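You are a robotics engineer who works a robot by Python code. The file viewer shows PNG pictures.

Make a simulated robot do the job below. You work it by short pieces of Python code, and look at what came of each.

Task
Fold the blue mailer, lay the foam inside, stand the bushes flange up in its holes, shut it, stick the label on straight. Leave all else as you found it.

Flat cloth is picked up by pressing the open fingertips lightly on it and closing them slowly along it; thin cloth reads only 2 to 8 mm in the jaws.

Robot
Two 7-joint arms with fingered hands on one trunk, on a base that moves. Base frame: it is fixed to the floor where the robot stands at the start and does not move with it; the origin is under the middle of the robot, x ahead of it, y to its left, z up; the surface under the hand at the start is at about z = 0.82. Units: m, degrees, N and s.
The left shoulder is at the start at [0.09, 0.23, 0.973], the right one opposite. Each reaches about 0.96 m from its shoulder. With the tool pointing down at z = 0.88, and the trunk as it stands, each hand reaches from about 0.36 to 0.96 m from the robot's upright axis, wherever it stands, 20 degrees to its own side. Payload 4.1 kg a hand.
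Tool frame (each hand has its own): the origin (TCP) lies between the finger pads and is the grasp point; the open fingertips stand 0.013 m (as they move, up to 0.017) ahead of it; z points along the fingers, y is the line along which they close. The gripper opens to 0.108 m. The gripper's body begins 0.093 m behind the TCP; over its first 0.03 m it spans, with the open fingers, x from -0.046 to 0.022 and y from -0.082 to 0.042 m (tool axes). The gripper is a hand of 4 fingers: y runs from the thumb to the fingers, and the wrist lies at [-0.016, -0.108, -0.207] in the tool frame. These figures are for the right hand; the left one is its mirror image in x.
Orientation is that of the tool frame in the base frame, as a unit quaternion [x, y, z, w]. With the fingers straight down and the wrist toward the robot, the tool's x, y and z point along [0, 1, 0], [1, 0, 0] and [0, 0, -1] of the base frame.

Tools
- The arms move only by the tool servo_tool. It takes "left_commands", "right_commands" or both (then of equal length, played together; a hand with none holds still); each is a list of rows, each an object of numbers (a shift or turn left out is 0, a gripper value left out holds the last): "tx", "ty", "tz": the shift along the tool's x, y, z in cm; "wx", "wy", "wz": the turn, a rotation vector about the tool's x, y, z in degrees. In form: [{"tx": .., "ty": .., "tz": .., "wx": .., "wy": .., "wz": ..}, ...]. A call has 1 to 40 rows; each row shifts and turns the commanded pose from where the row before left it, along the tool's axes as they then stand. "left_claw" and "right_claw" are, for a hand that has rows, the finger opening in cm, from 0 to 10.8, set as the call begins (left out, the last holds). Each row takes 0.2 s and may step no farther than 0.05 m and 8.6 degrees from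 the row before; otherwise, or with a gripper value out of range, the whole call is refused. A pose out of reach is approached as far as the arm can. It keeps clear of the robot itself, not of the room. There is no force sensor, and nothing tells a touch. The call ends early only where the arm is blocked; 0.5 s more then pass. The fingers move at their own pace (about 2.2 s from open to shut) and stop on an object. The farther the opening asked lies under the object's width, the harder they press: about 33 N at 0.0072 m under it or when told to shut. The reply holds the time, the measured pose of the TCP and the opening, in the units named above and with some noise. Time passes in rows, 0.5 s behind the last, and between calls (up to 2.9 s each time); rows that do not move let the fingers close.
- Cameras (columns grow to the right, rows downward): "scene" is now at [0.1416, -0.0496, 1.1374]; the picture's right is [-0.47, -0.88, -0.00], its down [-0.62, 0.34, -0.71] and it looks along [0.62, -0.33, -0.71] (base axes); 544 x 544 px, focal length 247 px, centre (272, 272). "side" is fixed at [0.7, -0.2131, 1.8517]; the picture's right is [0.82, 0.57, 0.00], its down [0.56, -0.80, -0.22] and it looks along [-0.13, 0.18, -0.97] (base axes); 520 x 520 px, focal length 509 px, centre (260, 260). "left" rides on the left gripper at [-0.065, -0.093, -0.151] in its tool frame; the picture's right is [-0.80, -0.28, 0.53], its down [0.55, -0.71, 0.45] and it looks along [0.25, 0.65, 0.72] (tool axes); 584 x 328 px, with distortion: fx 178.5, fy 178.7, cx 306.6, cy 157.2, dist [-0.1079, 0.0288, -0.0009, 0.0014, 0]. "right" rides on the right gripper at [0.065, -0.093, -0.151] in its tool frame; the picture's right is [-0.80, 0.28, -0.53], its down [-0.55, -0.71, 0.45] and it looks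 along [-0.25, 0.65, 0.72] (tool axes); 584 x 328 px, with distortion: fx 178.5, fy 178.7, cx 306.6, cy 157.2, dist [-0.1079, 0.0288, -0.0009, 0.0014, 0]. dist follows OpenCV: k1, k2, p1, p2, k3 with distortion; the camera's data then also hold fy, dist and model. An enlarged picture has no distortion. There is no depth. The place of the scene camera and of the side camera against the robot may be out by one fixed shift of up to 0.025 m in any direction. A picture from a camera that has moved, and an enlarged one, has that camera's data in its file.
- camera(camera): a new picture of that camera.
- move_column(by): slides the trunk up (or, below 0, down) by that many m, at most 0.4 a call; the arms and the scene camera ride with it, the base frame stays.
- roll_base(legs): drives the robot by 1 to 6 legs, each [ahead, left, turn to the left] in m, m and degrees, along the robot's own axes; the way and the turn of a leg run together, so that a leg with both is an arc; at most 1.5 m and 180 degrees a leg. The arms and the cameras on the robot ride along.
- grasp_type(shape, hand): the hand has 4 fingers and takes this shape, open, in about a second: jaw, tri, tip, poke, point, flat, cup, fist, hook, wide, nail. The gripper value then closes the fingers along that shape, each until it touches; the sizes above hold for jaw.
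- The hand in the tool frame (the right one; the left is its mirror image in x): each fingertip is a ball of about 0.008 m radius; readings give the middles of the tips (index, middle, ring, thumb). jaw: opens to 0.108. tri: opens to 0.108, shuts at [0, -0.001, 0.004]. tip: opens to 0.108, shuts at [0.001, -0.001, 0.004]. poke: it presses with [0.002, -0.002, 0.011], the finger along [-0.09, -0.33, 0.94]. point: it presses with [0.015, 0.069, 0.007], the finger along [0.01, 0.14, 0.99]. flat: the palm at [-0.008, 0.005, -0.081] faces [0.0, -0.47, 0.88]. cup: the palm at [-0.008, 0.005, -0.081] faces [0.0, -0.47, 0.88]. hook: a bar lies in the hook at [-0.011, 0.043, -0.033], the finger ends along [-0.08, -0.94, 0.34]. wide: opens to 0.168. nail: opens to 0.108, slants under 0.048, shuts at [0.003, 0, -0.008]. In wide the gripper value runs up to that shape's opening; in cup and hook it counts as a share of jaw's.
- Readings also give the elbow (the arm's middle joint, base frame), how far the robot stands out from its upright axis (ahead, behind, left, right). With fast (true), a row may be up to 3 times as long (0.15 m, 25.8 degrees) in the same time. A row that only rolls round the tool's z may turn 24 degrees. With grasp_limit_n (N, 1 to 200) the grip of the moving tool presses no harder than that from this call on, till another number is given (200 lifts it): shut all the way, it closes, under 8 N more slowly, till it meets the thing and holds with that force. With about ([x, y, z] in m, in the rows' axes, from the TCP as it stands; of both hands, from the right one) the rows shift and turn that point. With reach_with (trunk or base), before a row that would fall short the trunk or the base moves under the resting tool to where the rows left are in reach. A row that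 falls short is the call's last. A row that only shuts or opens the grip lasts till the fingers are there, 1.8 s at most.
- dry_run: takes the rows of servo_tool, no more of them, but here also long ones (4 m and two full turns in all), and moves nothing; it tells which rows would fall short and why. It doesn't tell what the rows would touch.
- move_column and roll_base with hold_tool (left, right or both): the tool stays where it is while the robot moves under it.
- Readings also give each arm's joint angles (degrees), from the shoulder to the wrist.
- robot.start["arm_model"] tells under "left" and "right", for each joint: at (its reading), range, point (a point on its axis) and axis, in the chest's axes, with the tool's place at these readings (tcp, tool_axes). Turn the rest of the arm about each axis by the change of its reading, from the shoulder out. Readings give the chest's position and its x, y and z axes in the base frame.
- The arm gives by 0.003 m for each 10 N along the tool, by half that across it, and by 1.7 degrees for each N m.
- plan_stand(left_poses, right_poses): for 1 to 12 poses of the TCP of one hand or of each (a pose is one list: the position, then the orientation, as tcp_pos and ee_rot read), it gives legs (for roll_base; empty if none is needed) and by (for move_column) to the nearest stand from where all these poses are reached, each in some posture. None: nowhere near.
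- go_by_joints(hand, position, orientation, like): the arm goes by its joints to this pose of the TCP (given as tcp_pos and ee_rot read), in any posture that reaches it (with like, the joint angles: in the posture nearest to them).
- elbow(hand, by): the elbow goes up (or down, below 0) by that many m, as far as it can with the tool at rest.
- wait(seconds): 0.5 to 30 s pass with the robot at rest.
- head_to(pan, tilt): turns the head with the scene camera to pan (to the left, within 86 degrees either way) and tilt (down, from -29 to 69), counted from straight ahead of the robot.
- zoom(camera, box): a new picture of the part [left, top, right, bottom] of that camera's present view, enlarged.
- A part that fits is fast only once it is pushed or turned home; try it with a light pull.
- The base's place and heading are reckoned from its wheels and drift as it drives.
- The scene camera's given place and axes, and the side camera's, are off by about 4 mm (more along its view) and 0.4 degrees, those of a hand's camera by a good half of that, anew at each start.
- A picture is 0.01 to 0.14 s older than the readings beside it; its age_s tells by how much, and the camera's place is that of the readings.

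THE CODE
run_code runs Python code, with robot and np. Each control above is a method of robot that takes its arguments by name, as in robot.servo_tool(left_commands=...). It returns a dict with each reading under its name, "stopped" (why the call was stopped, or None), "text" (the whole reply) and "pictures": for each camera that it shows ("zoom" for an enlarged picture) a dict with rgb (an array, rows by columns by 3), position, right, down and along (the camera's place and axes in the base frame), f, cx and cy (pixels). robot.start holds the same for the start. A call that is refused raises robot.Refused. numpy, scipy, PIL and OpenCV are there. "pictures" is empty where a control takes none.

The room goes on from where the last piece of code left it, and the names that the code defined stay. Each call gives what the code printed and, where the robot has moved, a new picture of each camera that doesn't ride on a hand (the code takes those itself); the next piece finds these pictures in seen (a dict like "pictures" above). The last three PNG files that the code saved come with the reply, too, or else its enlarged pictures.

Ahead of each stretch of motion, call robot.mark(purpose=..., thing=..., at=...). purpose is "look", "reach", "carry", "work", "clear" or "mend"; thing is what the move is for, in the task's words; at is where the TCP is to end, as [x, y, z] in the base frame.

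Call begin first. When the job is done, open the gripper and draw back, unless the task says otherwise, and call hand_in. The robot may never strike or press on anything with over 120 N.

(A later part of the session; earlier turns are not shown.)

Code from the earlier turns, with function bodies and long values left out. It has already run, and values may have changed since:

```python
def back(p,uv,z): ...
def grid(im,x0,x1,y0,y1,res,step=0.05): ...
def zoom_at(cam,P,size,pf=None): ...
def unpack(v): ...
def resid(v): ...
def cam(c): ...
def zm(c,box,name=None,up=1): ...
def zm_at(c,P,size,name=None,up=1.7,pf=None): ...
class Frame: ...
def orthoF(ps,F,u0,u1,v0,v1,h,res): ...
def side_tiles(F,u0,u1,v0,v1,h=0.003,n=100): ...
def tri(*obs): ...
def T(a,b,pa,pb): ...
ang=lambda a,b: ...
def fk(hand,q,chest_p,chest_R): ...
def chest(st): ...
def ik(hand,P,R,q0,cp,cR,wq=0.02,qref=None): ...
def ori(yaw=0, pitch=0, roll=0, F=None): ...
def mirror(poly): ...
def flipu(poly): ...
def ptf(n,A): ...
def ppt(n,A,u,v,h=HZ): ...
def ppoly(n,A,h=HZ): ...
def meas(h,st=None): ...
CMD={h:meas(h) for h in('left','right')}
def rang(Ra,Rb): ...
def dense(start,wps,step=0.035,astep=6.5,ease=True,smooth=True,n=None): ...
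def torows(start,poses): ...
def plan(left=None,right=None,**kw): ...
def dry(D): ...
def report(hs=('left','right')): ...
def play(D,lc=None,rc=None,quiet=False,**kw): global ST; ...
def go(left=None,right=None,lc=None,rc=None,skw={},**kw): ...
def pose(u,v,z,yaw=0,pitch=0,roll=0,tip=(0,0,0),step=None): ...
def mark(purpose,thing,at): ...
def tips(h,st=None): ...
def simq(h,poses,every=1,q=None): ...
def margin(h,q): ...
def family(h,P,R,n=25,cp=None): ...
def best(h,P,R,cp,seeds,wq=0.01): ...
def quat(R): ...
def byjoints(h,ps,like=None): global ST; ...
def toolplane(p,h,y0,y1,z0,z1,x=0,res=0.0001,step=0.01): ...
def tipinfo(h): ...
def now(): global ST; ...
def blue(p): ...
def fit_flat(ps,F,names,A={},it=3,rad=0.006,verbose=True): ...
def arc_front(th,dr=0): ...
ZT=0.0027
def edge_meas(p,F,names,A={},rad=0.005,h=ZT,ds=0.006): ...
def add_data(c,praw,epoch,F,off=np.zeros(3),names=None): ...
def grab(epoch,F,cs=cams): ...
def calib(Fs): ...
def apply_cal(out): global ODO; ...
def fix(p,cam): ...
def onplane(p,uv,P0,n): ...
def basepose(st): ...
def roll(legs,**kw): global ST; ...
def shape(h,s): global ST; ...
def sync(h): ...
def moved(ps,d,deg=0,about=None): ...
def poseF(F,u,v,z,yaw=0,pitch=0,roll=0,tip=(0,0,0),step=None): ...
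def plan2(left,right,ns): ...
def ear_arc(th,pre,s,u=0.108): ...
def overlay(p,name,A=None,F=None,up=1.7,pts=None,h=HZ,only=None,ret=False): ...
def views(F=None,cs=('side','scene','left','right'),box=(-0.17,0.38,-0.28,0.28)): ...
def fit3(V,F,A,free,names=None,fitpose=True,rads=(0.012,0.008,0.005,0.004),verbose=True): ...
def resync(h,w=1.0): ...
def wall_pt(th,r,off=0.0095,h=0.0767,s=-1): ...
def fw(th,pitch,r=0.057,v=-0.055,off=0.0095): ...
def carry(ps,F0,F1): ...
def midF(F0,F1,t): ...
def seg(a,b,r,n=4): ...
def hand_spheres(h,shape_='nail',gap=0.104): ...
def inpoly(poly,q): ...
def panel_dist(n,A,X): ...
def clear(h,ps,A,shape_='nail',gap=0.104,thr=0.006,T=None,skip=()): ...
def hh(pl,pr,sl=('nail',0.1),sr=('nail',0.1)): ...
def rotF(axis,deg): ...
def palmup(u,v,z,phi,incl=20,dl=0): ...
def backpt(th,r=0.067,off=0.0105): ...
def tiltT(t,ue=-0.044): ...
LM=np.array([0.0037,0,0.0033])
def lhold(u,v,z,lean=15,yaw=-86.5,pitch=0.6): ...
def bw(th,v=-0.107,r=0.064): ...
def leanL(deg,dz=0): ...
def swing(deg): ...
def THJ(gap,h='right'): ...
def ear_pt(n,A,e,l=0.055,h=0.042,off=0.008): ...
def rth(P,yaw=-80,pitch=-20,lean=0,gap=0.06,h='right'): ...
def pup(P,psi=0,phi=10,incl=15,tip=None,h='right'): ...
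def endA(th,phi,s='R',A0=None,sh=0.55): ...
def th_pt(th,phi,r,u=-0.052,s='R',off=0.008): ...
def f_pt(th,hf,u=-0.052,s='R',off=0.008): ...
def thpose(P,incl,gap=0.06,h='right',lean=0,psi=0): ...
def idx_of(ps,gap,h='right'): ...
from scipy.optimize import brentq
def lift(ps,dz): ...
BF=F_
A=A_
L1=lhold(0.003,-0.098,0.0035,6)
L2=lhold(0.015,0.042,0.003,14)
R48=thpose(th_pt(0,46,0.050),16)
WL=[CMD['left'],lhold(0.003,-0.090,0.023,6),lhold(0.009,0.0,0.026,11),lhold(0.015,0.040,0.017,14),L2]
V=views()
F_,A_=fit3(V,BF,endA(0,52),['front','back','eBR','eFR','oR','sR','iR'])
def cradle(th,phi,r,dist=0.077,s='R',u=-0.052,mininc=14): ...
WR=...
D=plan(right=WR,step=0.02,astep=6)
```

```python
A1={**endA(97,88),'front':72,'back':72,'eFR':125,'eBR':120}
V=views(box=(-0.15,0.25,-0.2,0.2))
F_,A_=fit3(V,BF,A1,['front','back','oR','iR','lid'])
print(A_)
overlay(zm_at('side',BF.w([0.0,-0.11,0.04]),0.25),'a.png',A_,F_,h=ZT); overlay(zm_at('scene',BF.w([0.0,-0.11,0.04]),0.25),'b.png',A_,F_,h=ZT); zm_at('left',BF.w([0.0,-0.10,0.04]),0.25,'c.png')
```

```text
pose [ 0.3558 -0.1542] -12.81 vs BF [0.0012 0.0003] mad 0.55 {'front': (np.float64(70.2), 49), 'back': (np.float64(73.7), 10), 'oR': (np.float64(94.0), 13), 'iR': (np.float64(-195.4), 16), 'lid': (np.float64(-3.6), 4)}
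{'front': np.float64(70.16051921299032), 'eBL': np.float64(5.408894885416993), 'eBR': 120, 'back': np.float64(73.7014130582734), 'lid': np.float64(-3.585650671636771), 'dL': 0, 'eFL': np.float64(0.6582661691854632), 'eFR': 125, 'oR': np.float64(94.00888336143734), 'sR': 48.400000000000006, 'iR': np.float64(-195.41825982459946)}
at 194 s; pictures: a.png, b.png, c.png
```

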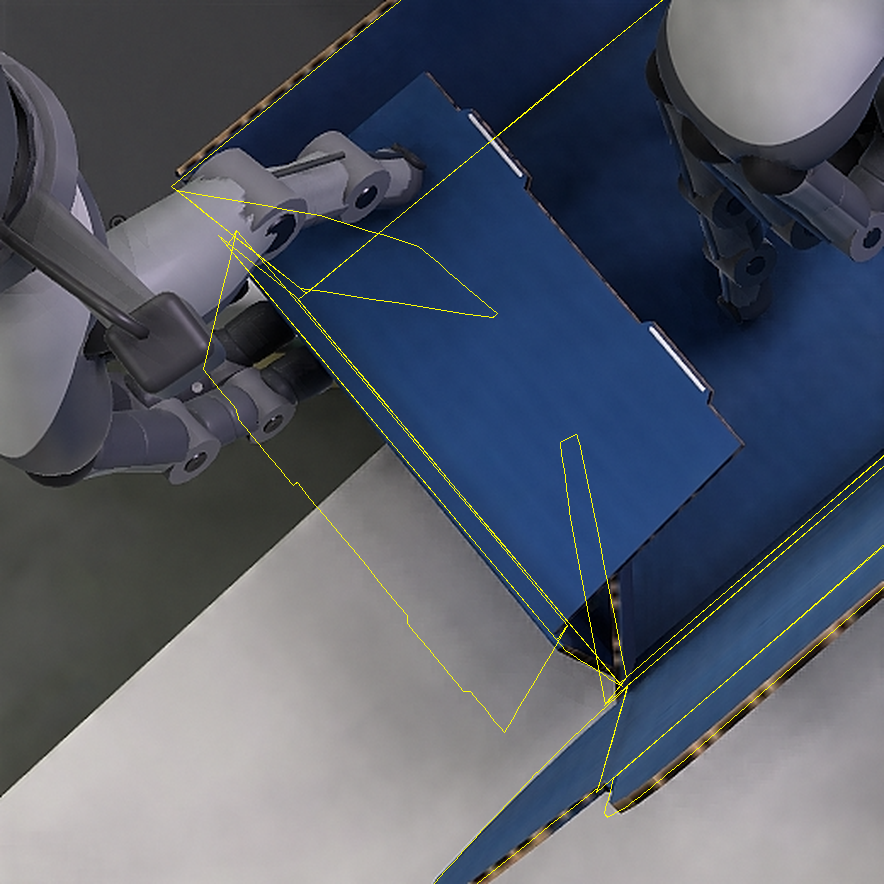

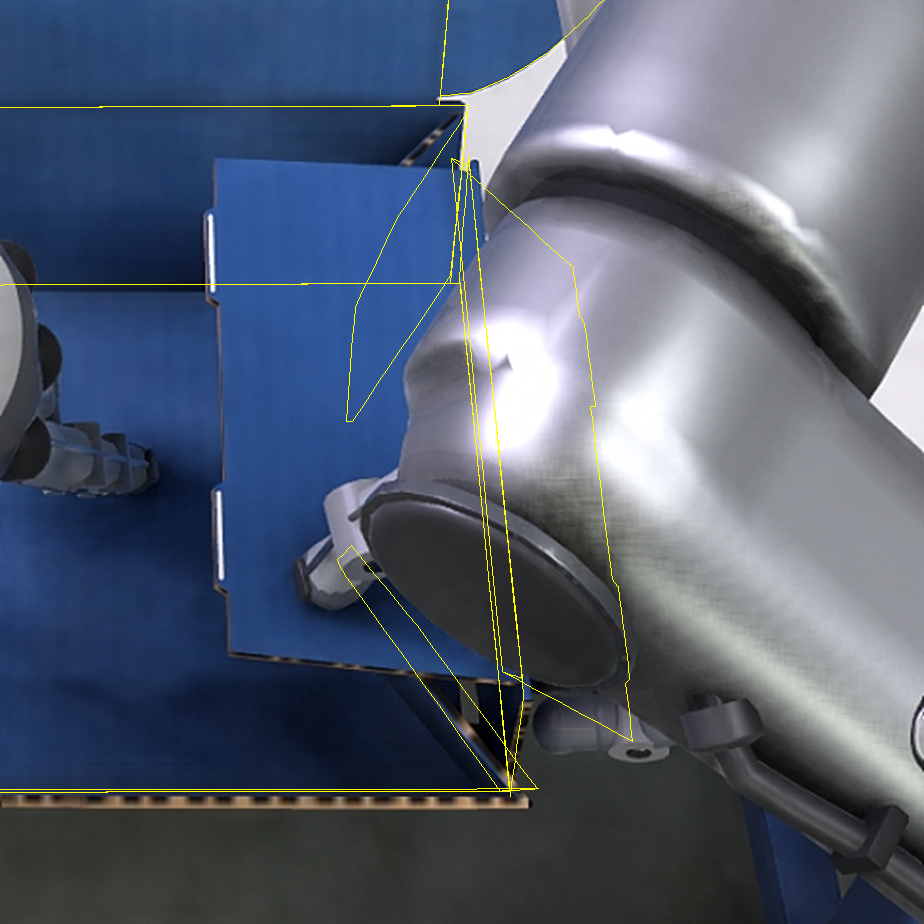

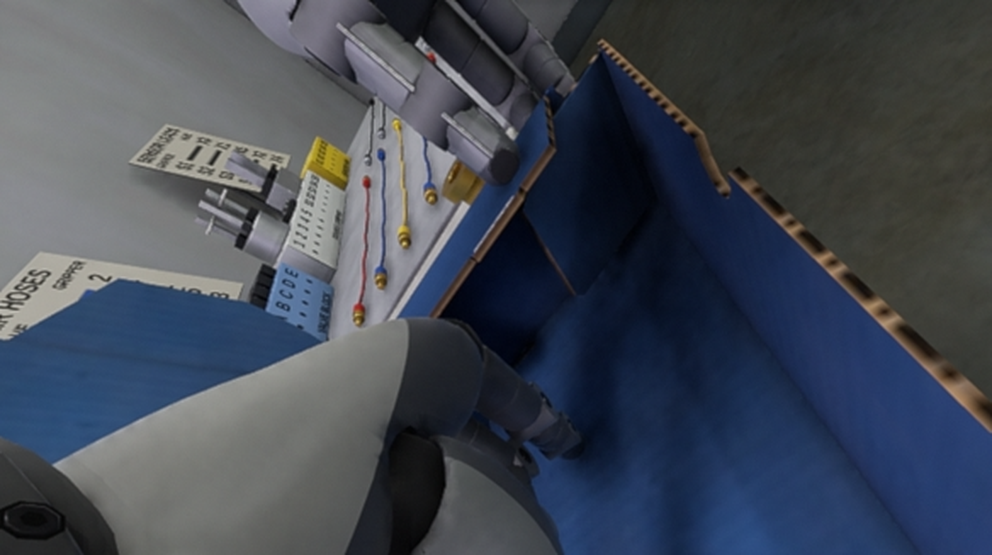

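```python
BF=Frame(0.3554,-0.1541,-12.82); A.update(front=70,back=73,eFR=100,eBR=100,lid=-2)
def crad2(th,phi,r,hf,u,lean,s='R',maxinc=99,gap=None):
    sv=-1 if s=='R' else 1; h='right' if s=='R' else 'left'
    P=th_pt(th,phi,r,u,s); Q=f_pt(th,hf,u,s); d=Q-P
    dz=-d[2]/np.cos(np.radians(lean))
    inc=min(np.degrees(np.arctan2(sv*d[1],dz)),maxinc); g=abs(d[1])/np.sin(np.radians(inc))-0.016
    return thpose(P,inc,g,h,lean),g,inc
for lean in(0,15,25):
    print('lean',lean); PS=[]
    for phi,r,hf in((50,0.047,0.048),(70,0.047,0.044),(92,0.047,0.04),(120,0.045,0.036),(135,0.044,0.034),(150,0.044,0.03),(165,0.044,0.028),(180,0.044,0.026)):
        ps,g,inc=crad2(90,phi,r,hf,-0.02,lean,maxinc=80); A2={**endA(90,phi),'front':88,'back':88,'eFR':90,'eBR':90}
        PS.append(ps); print('  ',phi,round(g,3),round(inc),[c for c in clear('right',ps,A2,'jaw',g,0.004) if c[1][0]!='e'],hh(meas('left'),ps,sr=('jaw',g)))
    q=simq('right',PS,2)
    Dd=dense(CMD['right'],PS); print(robot.dry_run(right_commands=torows(CMD['right'],Dd))['text'][:400])
```

```text
lean 0
   50 0.062 33 [('index', 'oR', -1), ('middle', 'oR', -1), ('ring', 'oR', 2), ('thumb', 'iR', 0)] 81
   70 0.063 44 [('index', 'oR', -1), ('middle', 'oR', -1), ('ring', 'oR', 2), ('thumb', 'iR', 0)] 64
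   92 0.06 56 [('index', 'oR', -1), ('middle', 'oR', -1), ('ring', 'oR', 2), ('thumb', 'iR', 0)] 51
   120 0.049 70 [('index', 'oR', -1), ('middle', 'oR', -1), ('ring', 'oR', 1), ('thumb', 'iR', 0)] 46
   135 0.041 77 [('index', 'oR', 0), ('middle', 'oR', 0), ('ring', 'oR', 0), ('thumb', 'iR', 0)] 49
   150 0.033 80 [('index', 'oR', 0), ('middle', 'oR', 0), ('ring', 'oR', 0), ('thumb', 'iR', 0)] 55
   165 0.024 80 [('index', 'oR', 0), ('middle', 'oR', 0), ('ring', 'oR', 0), ('thumb', 'iR', 0)] 63
   180 0.013 80 [('index', 'oR', 0), ('middle', 'oR', 0), ('ring', 'oR', 0), ('thumb', 'sR', 2), ('thumb', 'iR', -4)] 73
0 [  10.   20.  -27.  118.   41. -102.  135.] 0.0 0.0 elb [-0.33 -0.37  0.19] wr [-0.03 -0.23  0.29]
2 [  20.   21.  -45.  114.   29. -113.  149.] 0.0 0.0 elb [-0.27 -0.36  0.21] wr [-0.03 -0.13  0.3 ]
4 [  39.   27.  -71.  109.   42. -113.  170.] 4.0 2.7 elb [-0.16 -0.37  0.28] wr [-0.03 -0.06  0.27]
6 [  39.   26.  -73.  106.   41. -113.  170.] 4.7 3.0 elb [-0.16 -0.37  0.28] wr [-0.03 -0.05  0.25]
7 [  39.   27.  -74.  106.   40. -113.  170.] 3.9 2.5 elb [-0.16 -0.37  0.28] wr [-0.03 -0.06  0.25]
right hand would fall short: row 11 (row 11: joint 6, 7 at its end (1 is at the shoulder); short by 0.005 m and 3.0 degrees; another posture of the arm reaches the last pose; with reach_with the robot looks for a place from which the rows are in reach)
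right fingertips at the last pose, as now bent (base frame): [[0.31, -0.298, 0.837], [0.292, -0.295, 0.838], [0.276, -0.291, 0.842], [0.314, -0.228
lean 15
   50 0.064 32 [('index', 'oR', -1), ('middle', 'oR', -1), ('ring', 'oR', 2), ('thumb', 'iR', -1)] 81
   70 0.064 43 [('index', 'oR', -1), ('middle', 'oR', -1), ('ring', 'oR', 2), ('thumb', 'iR', -1)] 64
   92 0.061 55 [('index', 'oR', -1), ('middle', 'oR', -1), ('ring', 'oR', 2), ('thumb', 'iR', -1)] 50
   120 0.049 69 [('index', 'oR', -1), ('middle', 'oR', -1), ('ring', 'oR', 1), ('thumb', 'iR', -1)] 46
   135 0.041 76 [('index', 'oR', 0), ('middle', 'oR', 0), ('ring', 'oR', 1), ('thumb', 'iR', -1)] 49
   150 0.033 80 [('index', 'oR', 0), ('middle', 'oR', 0), ('ring', 'oR', 0), ('thumb', 'iR', -1)] 55
   165 0.024 80 [('index', 'oR', 0), ('middle', 'oR', 0), ('ring', 'oR', 0), ('thumb', 'iR', -1)] 63
   180 0.013 80 [('index', 'oR', 0), ('middle', 'oR', 0), ('ring', 'oR', 0), ('thumb', 'sR', 2), ('thumb', 'iR', -4)] 73
0 [  5.  24. -32. 122.  30. -86. 132.] 0.0 0.0 elb [-0.36 -0.39  0.19] wr [-0.08 -0.23  0.28]
2 [  11.   18.  -45.  118.    8. -103.  142.] 0.0 0.0 elb [-0.32 -0.35  0.18] wr [-0.09 -0.13  0.29]
4 [   8.    2.  -45.  103.  -20. -113.  133.] 0.0 0.0 elb [-0.35 -0.25  0.17] wr [-0.09 -0.05  0.26]
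6 [   8.    1.  -44.   99.  -24. -112.  132.] 0.0 0.0 elb [-0.35 -0.24  0.17] wr [-0.09 -0.04  0.24]
7 [   7.    2.  -44.   99.  -24. -111.  132.] 0.0 0.0 elb [-0.35 -0.25  0.17] wr [-0.09 -0.05  0.24]
every row is in reach
right fingertips at the last pose, as now bent (base frame): [[0.313, -0.298, 0.839], [0.295, -0.295, 0.835], [0.278, -0.291, 0.835], [0.313, -0.228, 0.85]]
lean 25
   50 0.068 31 [('index', 'oR', -1), ('middle', 'oR', -1), ('ring', 'oR', 2), ('thumb', 'iR', -1)] 81
   70 0.067 42 [('index', 'oR', -1), ('middle', 'oR', -1), ('ring', 'oR', 2), ('thumb', 'iR', -1)] 64
   92 0.063 54 [('index', 'oR', -1), ('middle', 'oR', -1), ('ring', 'oR', 2), ('thumb', 'iR', -1)] 50
   120 0.05 68 [('index', 'oR', -1), ('middle', 'oR', -1), ('ring', 'oR', 1), ('thumb', 'iR', -1)] 46
   135 0.042 75 [('index', 'oR', 0), ('middle', 'oR', 0), ('ring', 'oR', 1), ('thumb', 'iR', -1)] 49
   150 0.033 80 [('index', 'oR', 0), ('middle', 'oR', 0), ('ring', 'oR', 0), ('thumb', 'iR', -1)] 55
   165 0.024 80 [('index', 'oR', 0), ('middle', 'oR', 0), ('ring', 'oR', 0), ('thumb', 'iR', -1)] 63
   180 0.013 80 [('index', 'oR', 0), ('middle', 'oR', 0), ('ring', 'oR', 0), ('thumb', 'sR', 2), ('thumb', 'iR', -4)] 73
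0 [  1.  26. -34. 122.  23. -74. 129.] 0.0 0.0 elb [-0.39 -0.41  0.19] wr [-0.1  -0.24  0.26]
2 [  5.  17. -45. 118.  -4. -93. 139.] 0.0 0.0 elb [-0.37 -0.35  0.17] wr [-0.12 -0.14  0.27]
4 [   9.   11.  -54.  106.  -20. -108.  146.] 0.0 0.0 elb [-0.34 -0.3   0.17] wr [-0.13 -0.05  0.25]
6 [   9.   10.  -56.  102.  -22. -109.  148.] 0.0 0.0 elb [-0.34 -0.29  0.17] wr [-0.13 -0.04  0.23]
7 [   9.   11.  -56.  102.  -22. -108.  148.] 0.0 0.0 elb [-0.34 -0.3   0.17] wr [-0.13 -0.05  0.22]
every row is in reach
right fingertips at the last pose, as now bent (base frame): [[0.314, -0.298, 0.841], [0.297, -0.296, 0.834], [0.28, -0.292, 0.831], [0.312, -0.228, 0.849]]
at 194 s; pictures: scene, side
```

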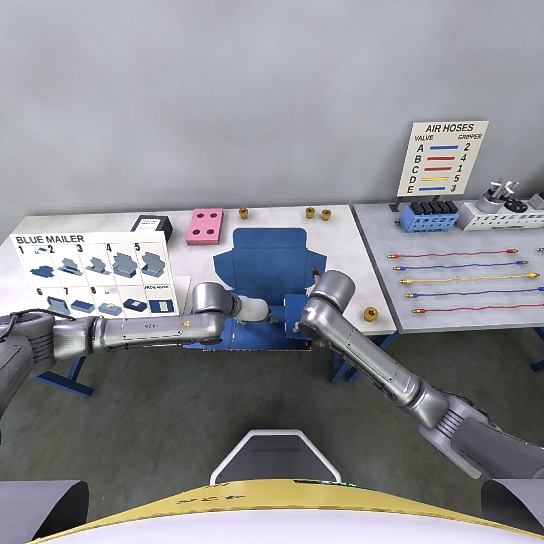

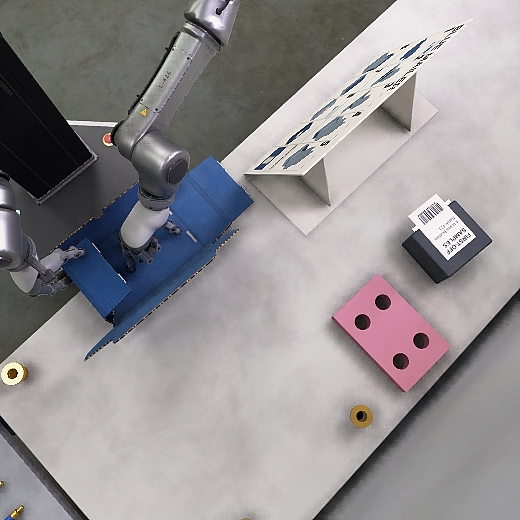

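```python
ps,g,inc=crad2(90,52,0.046,0.048,-0.028,18); print(g,inc)
mark('work','mailer: right inner panel',ps[0])
go(right=[ps],rc=6.5,astep=7)
tipinfo('right'); tipinfo('left')
zm_at('side',BF.w([0.0,-0.11,0.04]),0.25,'a.png'); zm_at('scene',BF.w([0.0,-0.11,0.04]),0.25,'b.png'); zm_at('left',BF.w([0.0,-0.10,0.04]),0.2,'c.png')
```

```text
0.06384392794847131 33.07021793084498
t 195.7 rows 6
right BF [-0.0165 -0.1138  0.0859] err mm [-1.2 -1.5  0.7] deg [ 0.  -0.2 -0.3] gap 0.057 jaw q [3.8, 26.6, -35.2, 124.0, 26.3, -82.5, 133.9] elbow [-0.37 -0.41  0.2 ]
right [[0.0082, 0.0378, 0.0054], [-0.01, 0.0392, 0.0044], [-0.0034, -0.0329, 0.003]]
   BF [[0.0022, -0.1298, 0.0556], [-0.0149, -0.1315, 0.0493], [-0.0279, -0.0934, 0.1095]]
left [[0.0007, 0.0616, 0.0025], [0.0104, -0.0036, -0.0516], [0.007, -0.0584, 0.0019]]
   BF [[0.0146, -0.0201, 0.0098], [0.0068, 0.0451, 0.0643], [0.0132, 0.1001, 0.0112]]
at 196 s; pictures: scene, side, a.png, b.png, c.png
```

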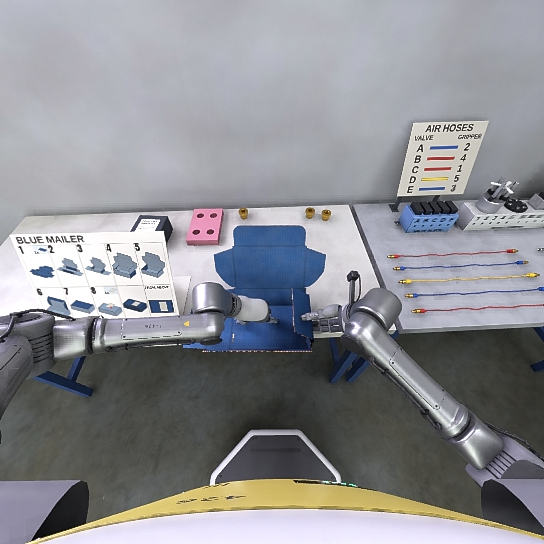

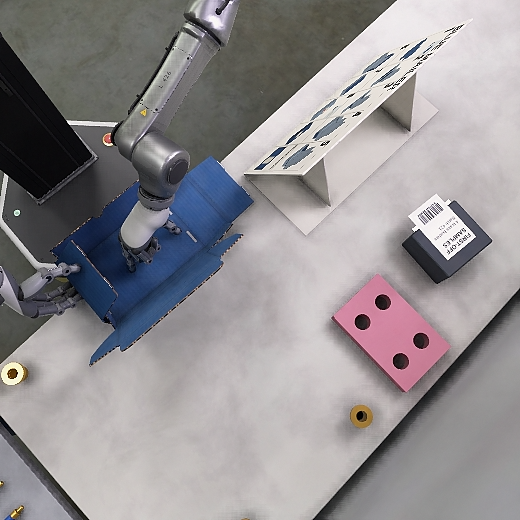

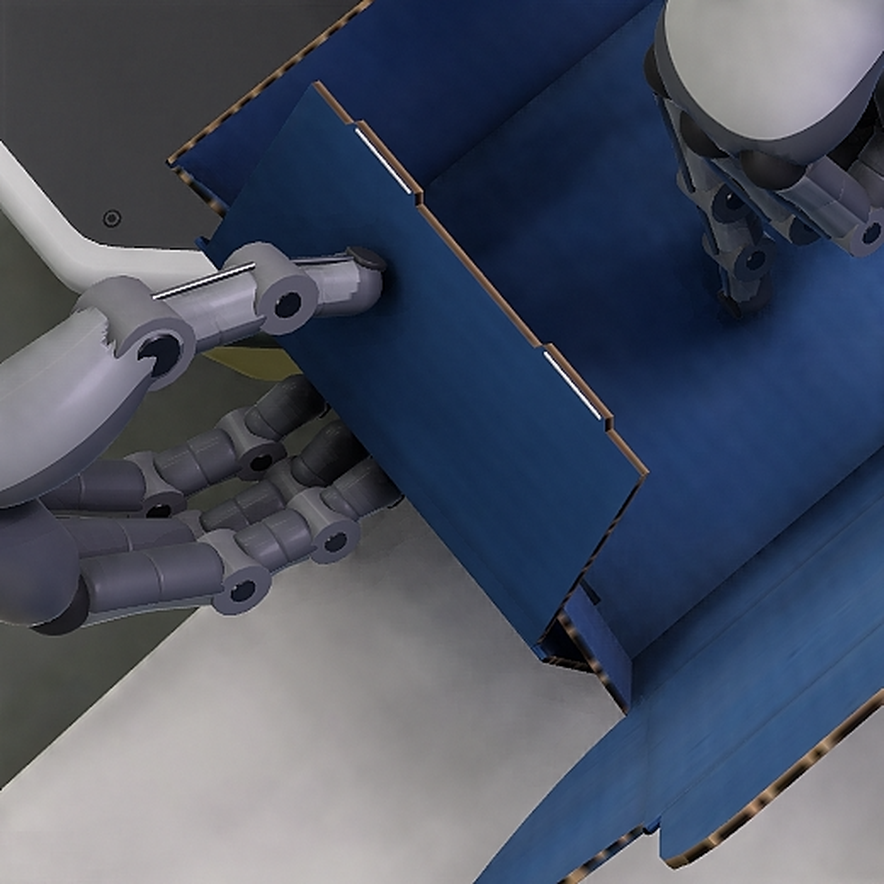

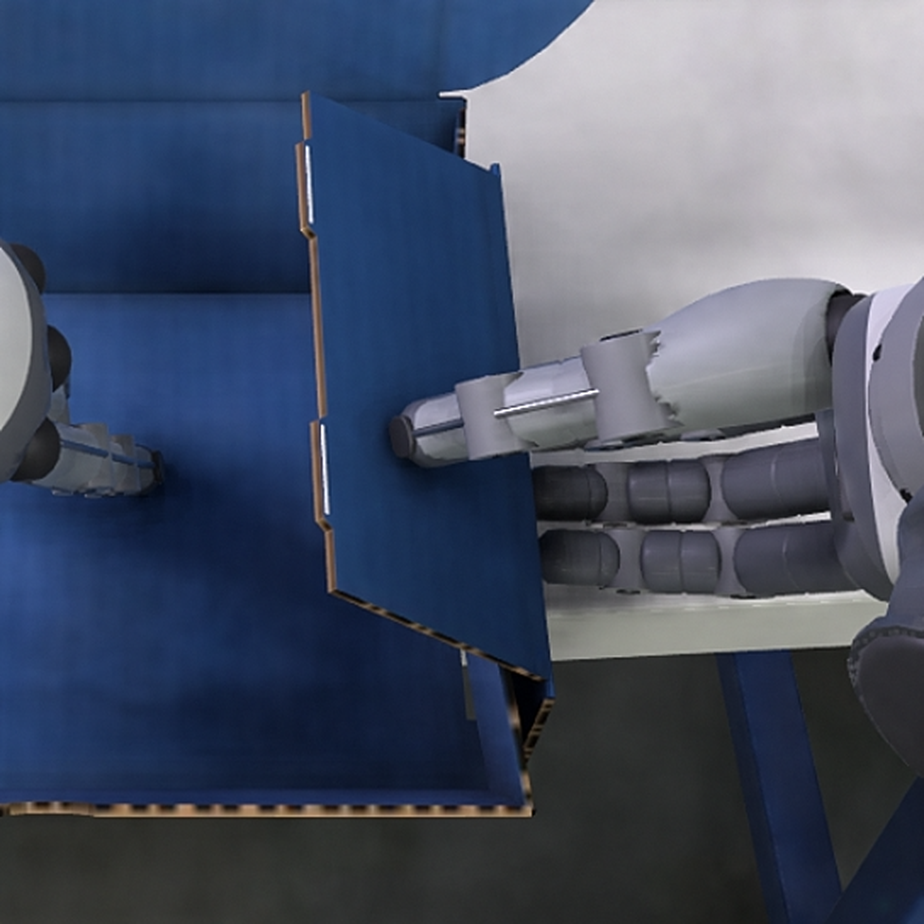

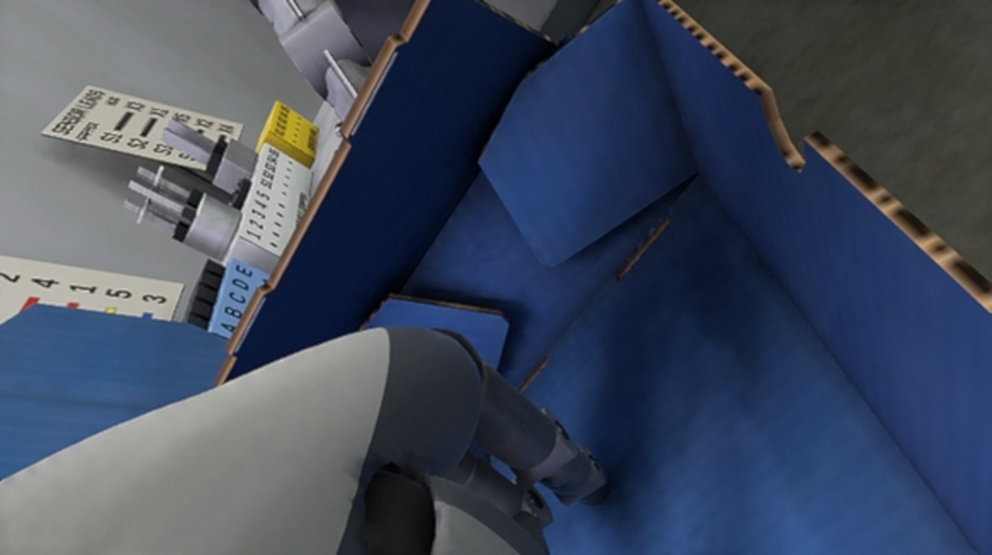

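```python
def crad3(th,phi,r,gap,u,lean,s='R',maxinc=80):
    f=lambda x: crad2(th,phi,r,x,u,lean,s,maxinc=120)[1]-gap
    hs=np.linspace(0.012,0.064,53); hf=hs[np.argmin([abs(f(x)) for x in hs])]
    ps,g,inc=crad2(th,phi,r,hf,u,lean,s,maxinc); print(phi,'hf',round(hf,3),'g',round(g,3),'inc',round(inc)); return ps
WR=[crad3(89,72,0.043,0.055,-0.026,19),crad3(89,95,0.043,0.052,-0.024,21),crad3(89,122,0.045,0.050,-0.022,22)]
mark('work','mailer: right inner panel',WR[-1][0])
go(right=WR,rc=5.2,astep=6)
tipinfo('right'); tipinfo('left')
zm_at('side',BF.w([0.0,-0.11,0.04]),0.25,'a.png'); zm_at('scene',BF.w([0.0,-0.11,0.04]),0.25,'b.png'); zm_at('left',BF.w([0.0,-0.10,0.04]),0.2,'c.png')
```

```text
72 hf 0.053 g 0.055 inc 47
95 hf 0.05 g 0.052 inc 61
122 hf 0.033 g 0.05 inc 66
t 197.9 rows 7
right BF [-0.0178 -0.1064  0.0703] err mm [-1.5 -3.2 19. ] deg [3.4 0.7 0.6] gap 0.0581 jaw q [9.7, 17.2, -51.2, 117.1, -5.7, -104.5, 146.1] elbow [-0.34 -0.34  0.18]
right [[0.0086, 0.0327, 0.005], [-0.0102, 0.0339, 0.003], [-0.0048, -0.0431, 0.0025]]
   BF [[-0.0028, -0.1333, 0.0554], [-0.0207, -0.135, 0.0494], [-0.0284, -0.0669, 0.085]]
left [[-0.0006, 0.0605, 0.0027], [0.0104, -0.0036, -0.0516], [0.0069, -0.0591, 0.0019]]
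   BF [[0.0126, -0.0191, 0.0093], [0.006, 0.0451, 0.0641], [0.0128, 0.1008, 0.0111]]
at 198 s; pictures: scene, side, a.png, b.png, c.png
```

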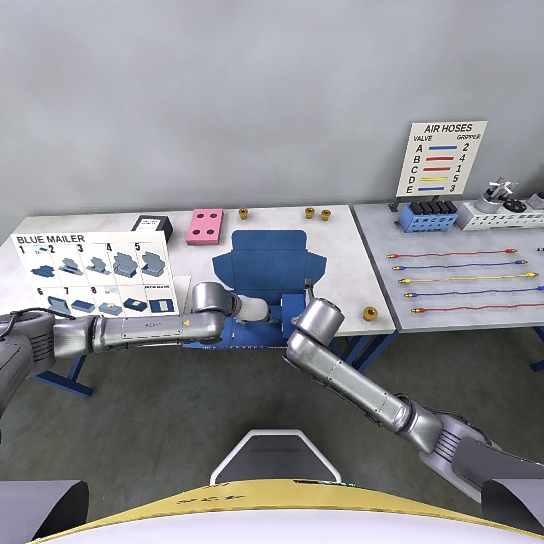

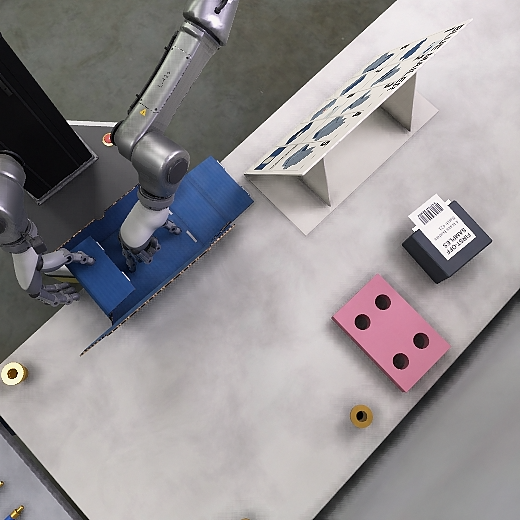

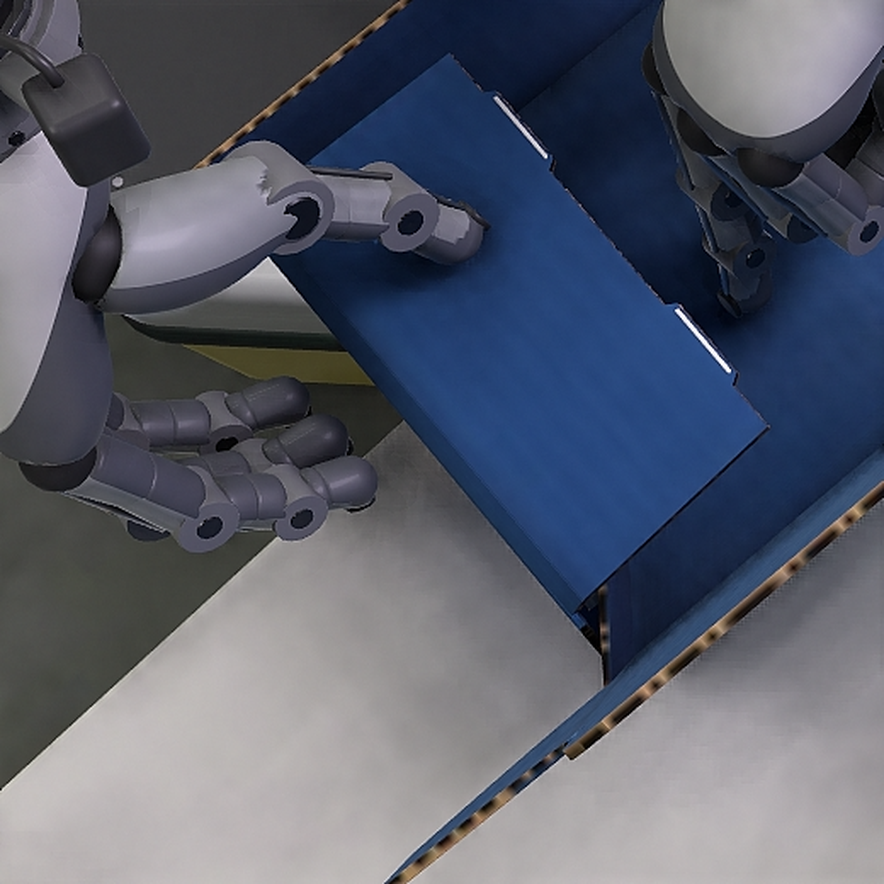

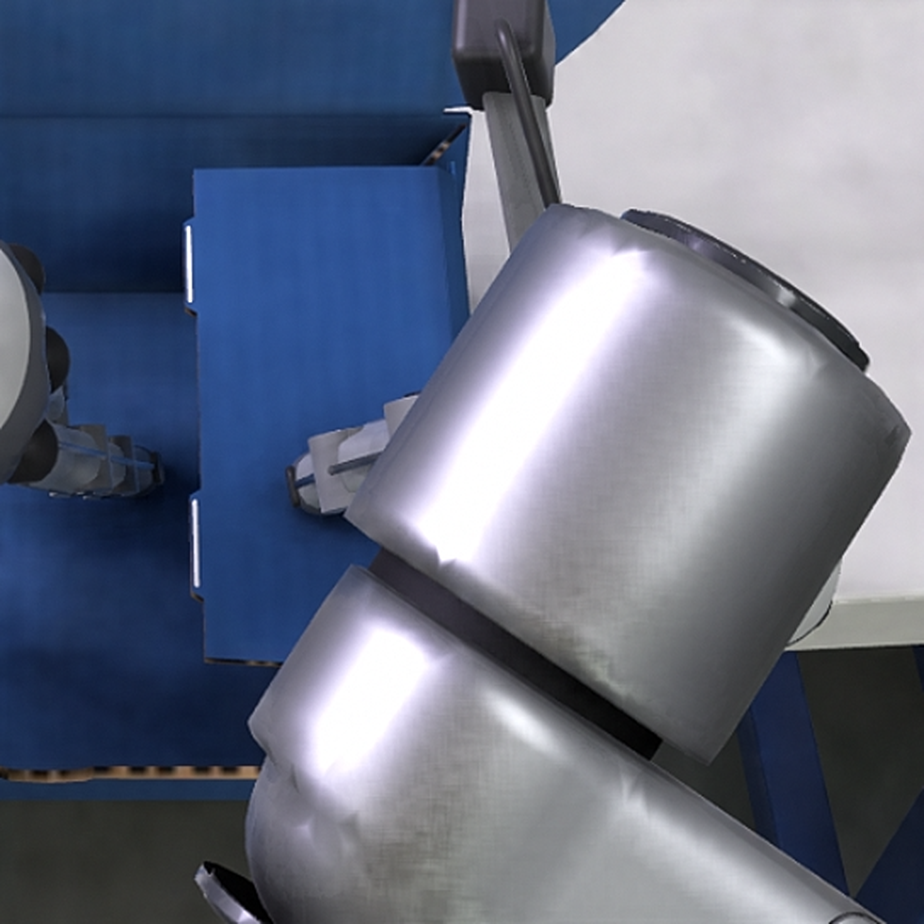

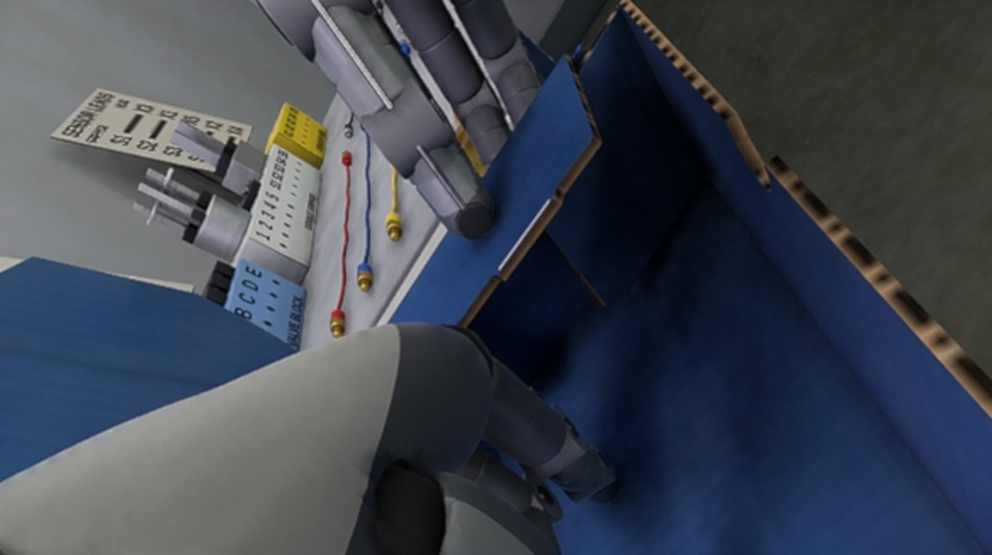

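```python
ps,g,inc=crad2(82,47,0.050,0.046,-0.026,19); print(g,inc)
mid,_,_=crad2(87,82,0.044,0.048,-0.024,21)
mark('mend','mailer: right inner panel',ps[0])
go(right=[mid,ps],rc=round(g*100,1),astep=7)
tipinfo('right'); tipinfo('left')
zm_at('side',BF.w([0.0,-0.11,0.04]),0.25,'a.png'); zm_at('scene',BF.w([0.0,-0.11,0.04]),0.25,'b.png'); zm_at('left',BF.w([0.0,-0.10,0.04]),0.2,'c.png')
```

```text
0.07096742407911868 22.014637581857336
t 200.7 rows 8
right BF [-0.0084 -0.1247  0.0877] err mm [ 1.3 -0.3  0.4] deg [ 0.   0.3 -0.1] gap 0.0688 jaw q [1.4, 29.5, -29.0, 121.5, 39.8, -71.7, 125.1] elbow [-0.39 -0.43  0.2 ]
right [[0.0076, 0.0426, 0.004], [-0.01, 0.0428, 0.0029], [-0.0046, -0.043, 0.0023]]
   BF [[0.0122, -0.137, 0.0515], [-0.0045, -0.138, 0.0459], [-0.0256, -0.1064, 0.123]]
left [[0.0003, 0.062, 0.0027], [0.0104, -0.0036, -0.0516], [0.0068, -0.0592, 0.0021]]
   BF [[0.013, -0.019, 0.0093], [0.0054, 0.0464, 0.0642], [0.0119, 0.1023, 0.011]]
at 201 s; pictures: scene, side, a.png, b.png, c.png
```

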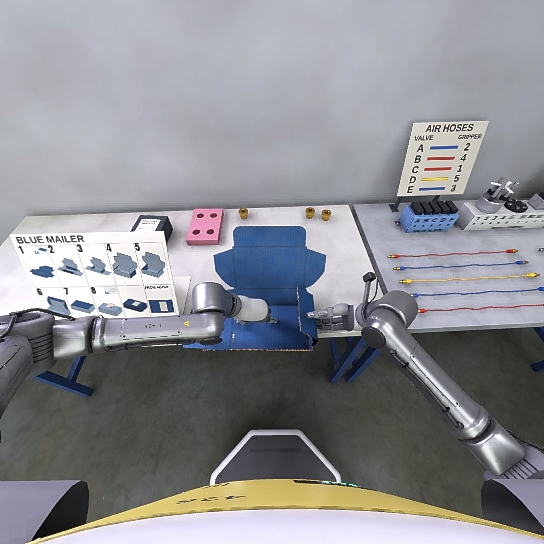

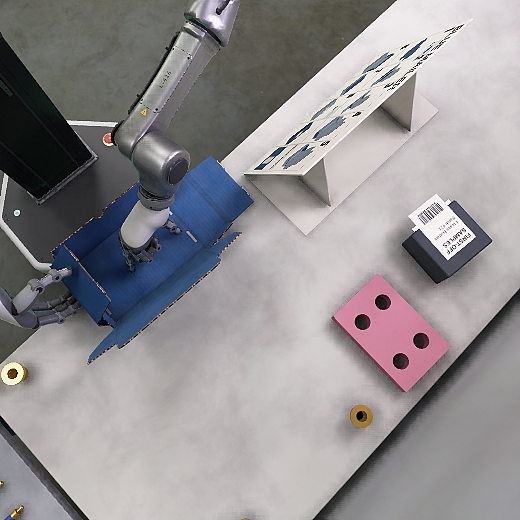

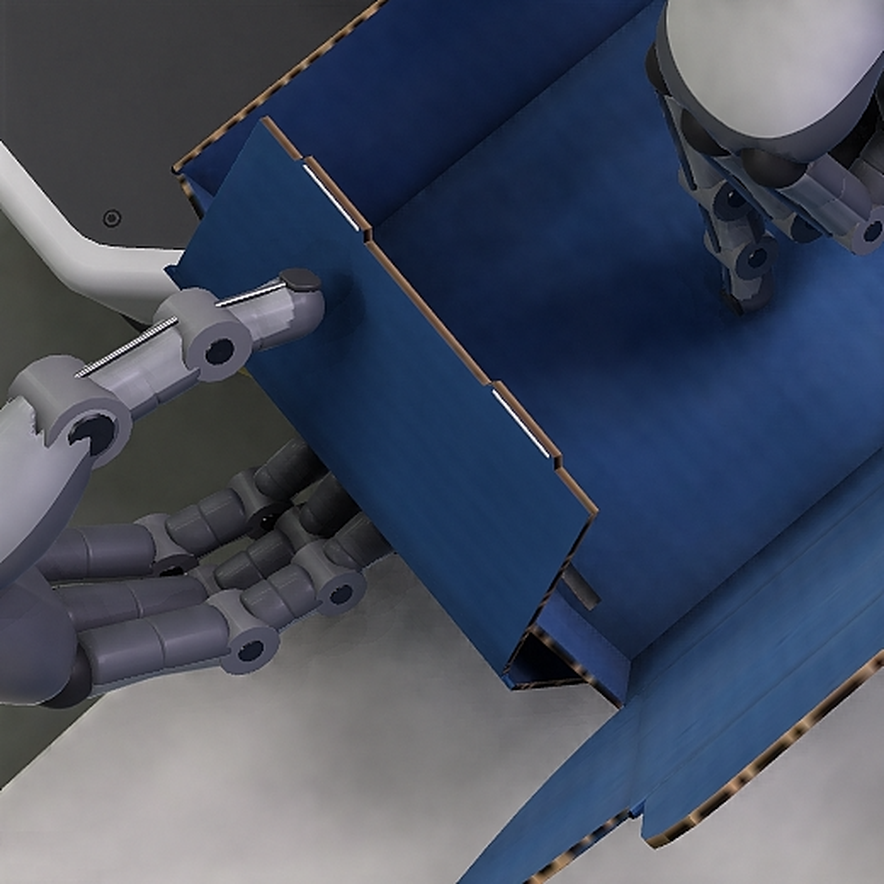

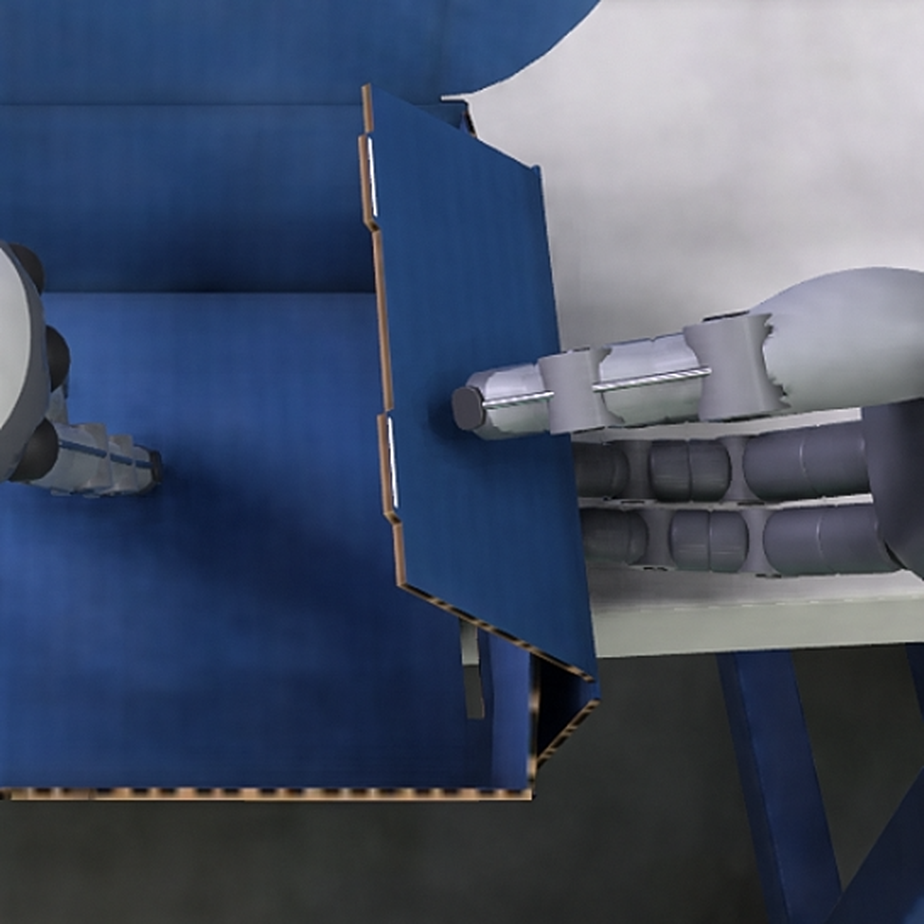

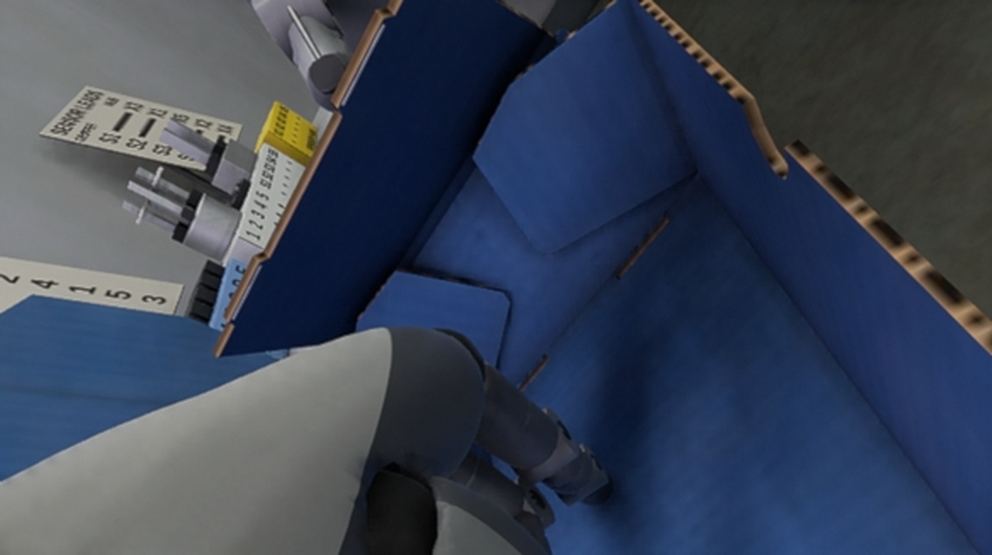

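```python
WR=[crad3(82,68,0.047,0.062,-0.025,20),crad3(82,86,0.044,0.057,-0.024,21),crad3(82,104,0.041,0.055,-0.023,22)]
mark('work','mailer: right inner panel',WR[-1][0])
go(right=WR,rc=5.5,astep=5)
tipinfo('right')
zm_at('side',BF.w([0.0,-0.11,0.04]),0.25,'a.png'); zm_at('scene',BF.w([0.0,-0.11,0.04]),0.25,'b.png'); zm_at('left',BF.w([0.0,-0.10,0.04]),0.2,'c.png')
```

```text
68 hf 0.05 g 0.062 inc 37
86 hf 0.048 g 0.057 inc 46
104 hf 0.037 g 0.055 inc 48
t 202.6 rows 7
right BF [-0.0118 -0.1109  0.0663] err mm [1.1 1.2 3.4] deg [0.8 0.2 0.1] gap 0.0609 jaw q [5.1, 22.7, -43.6, 120.9, 6.7, -89.1, 140.2] elbow [-0.36 -0.38  0.18]
right [[0.0076, 0.0352, 0.003], [-0.0103, 0.0349, 0.004], [-0.0046, -0.043, 0.0023]]
   BF [[0.0049, -0.1348, 0.045], [-0.0114, -0.1338, 0.0378], [-0.0262, -0.0776, 0.09]]
at 203 s; pictures: scene, side, a.png, b.png, c.png
```

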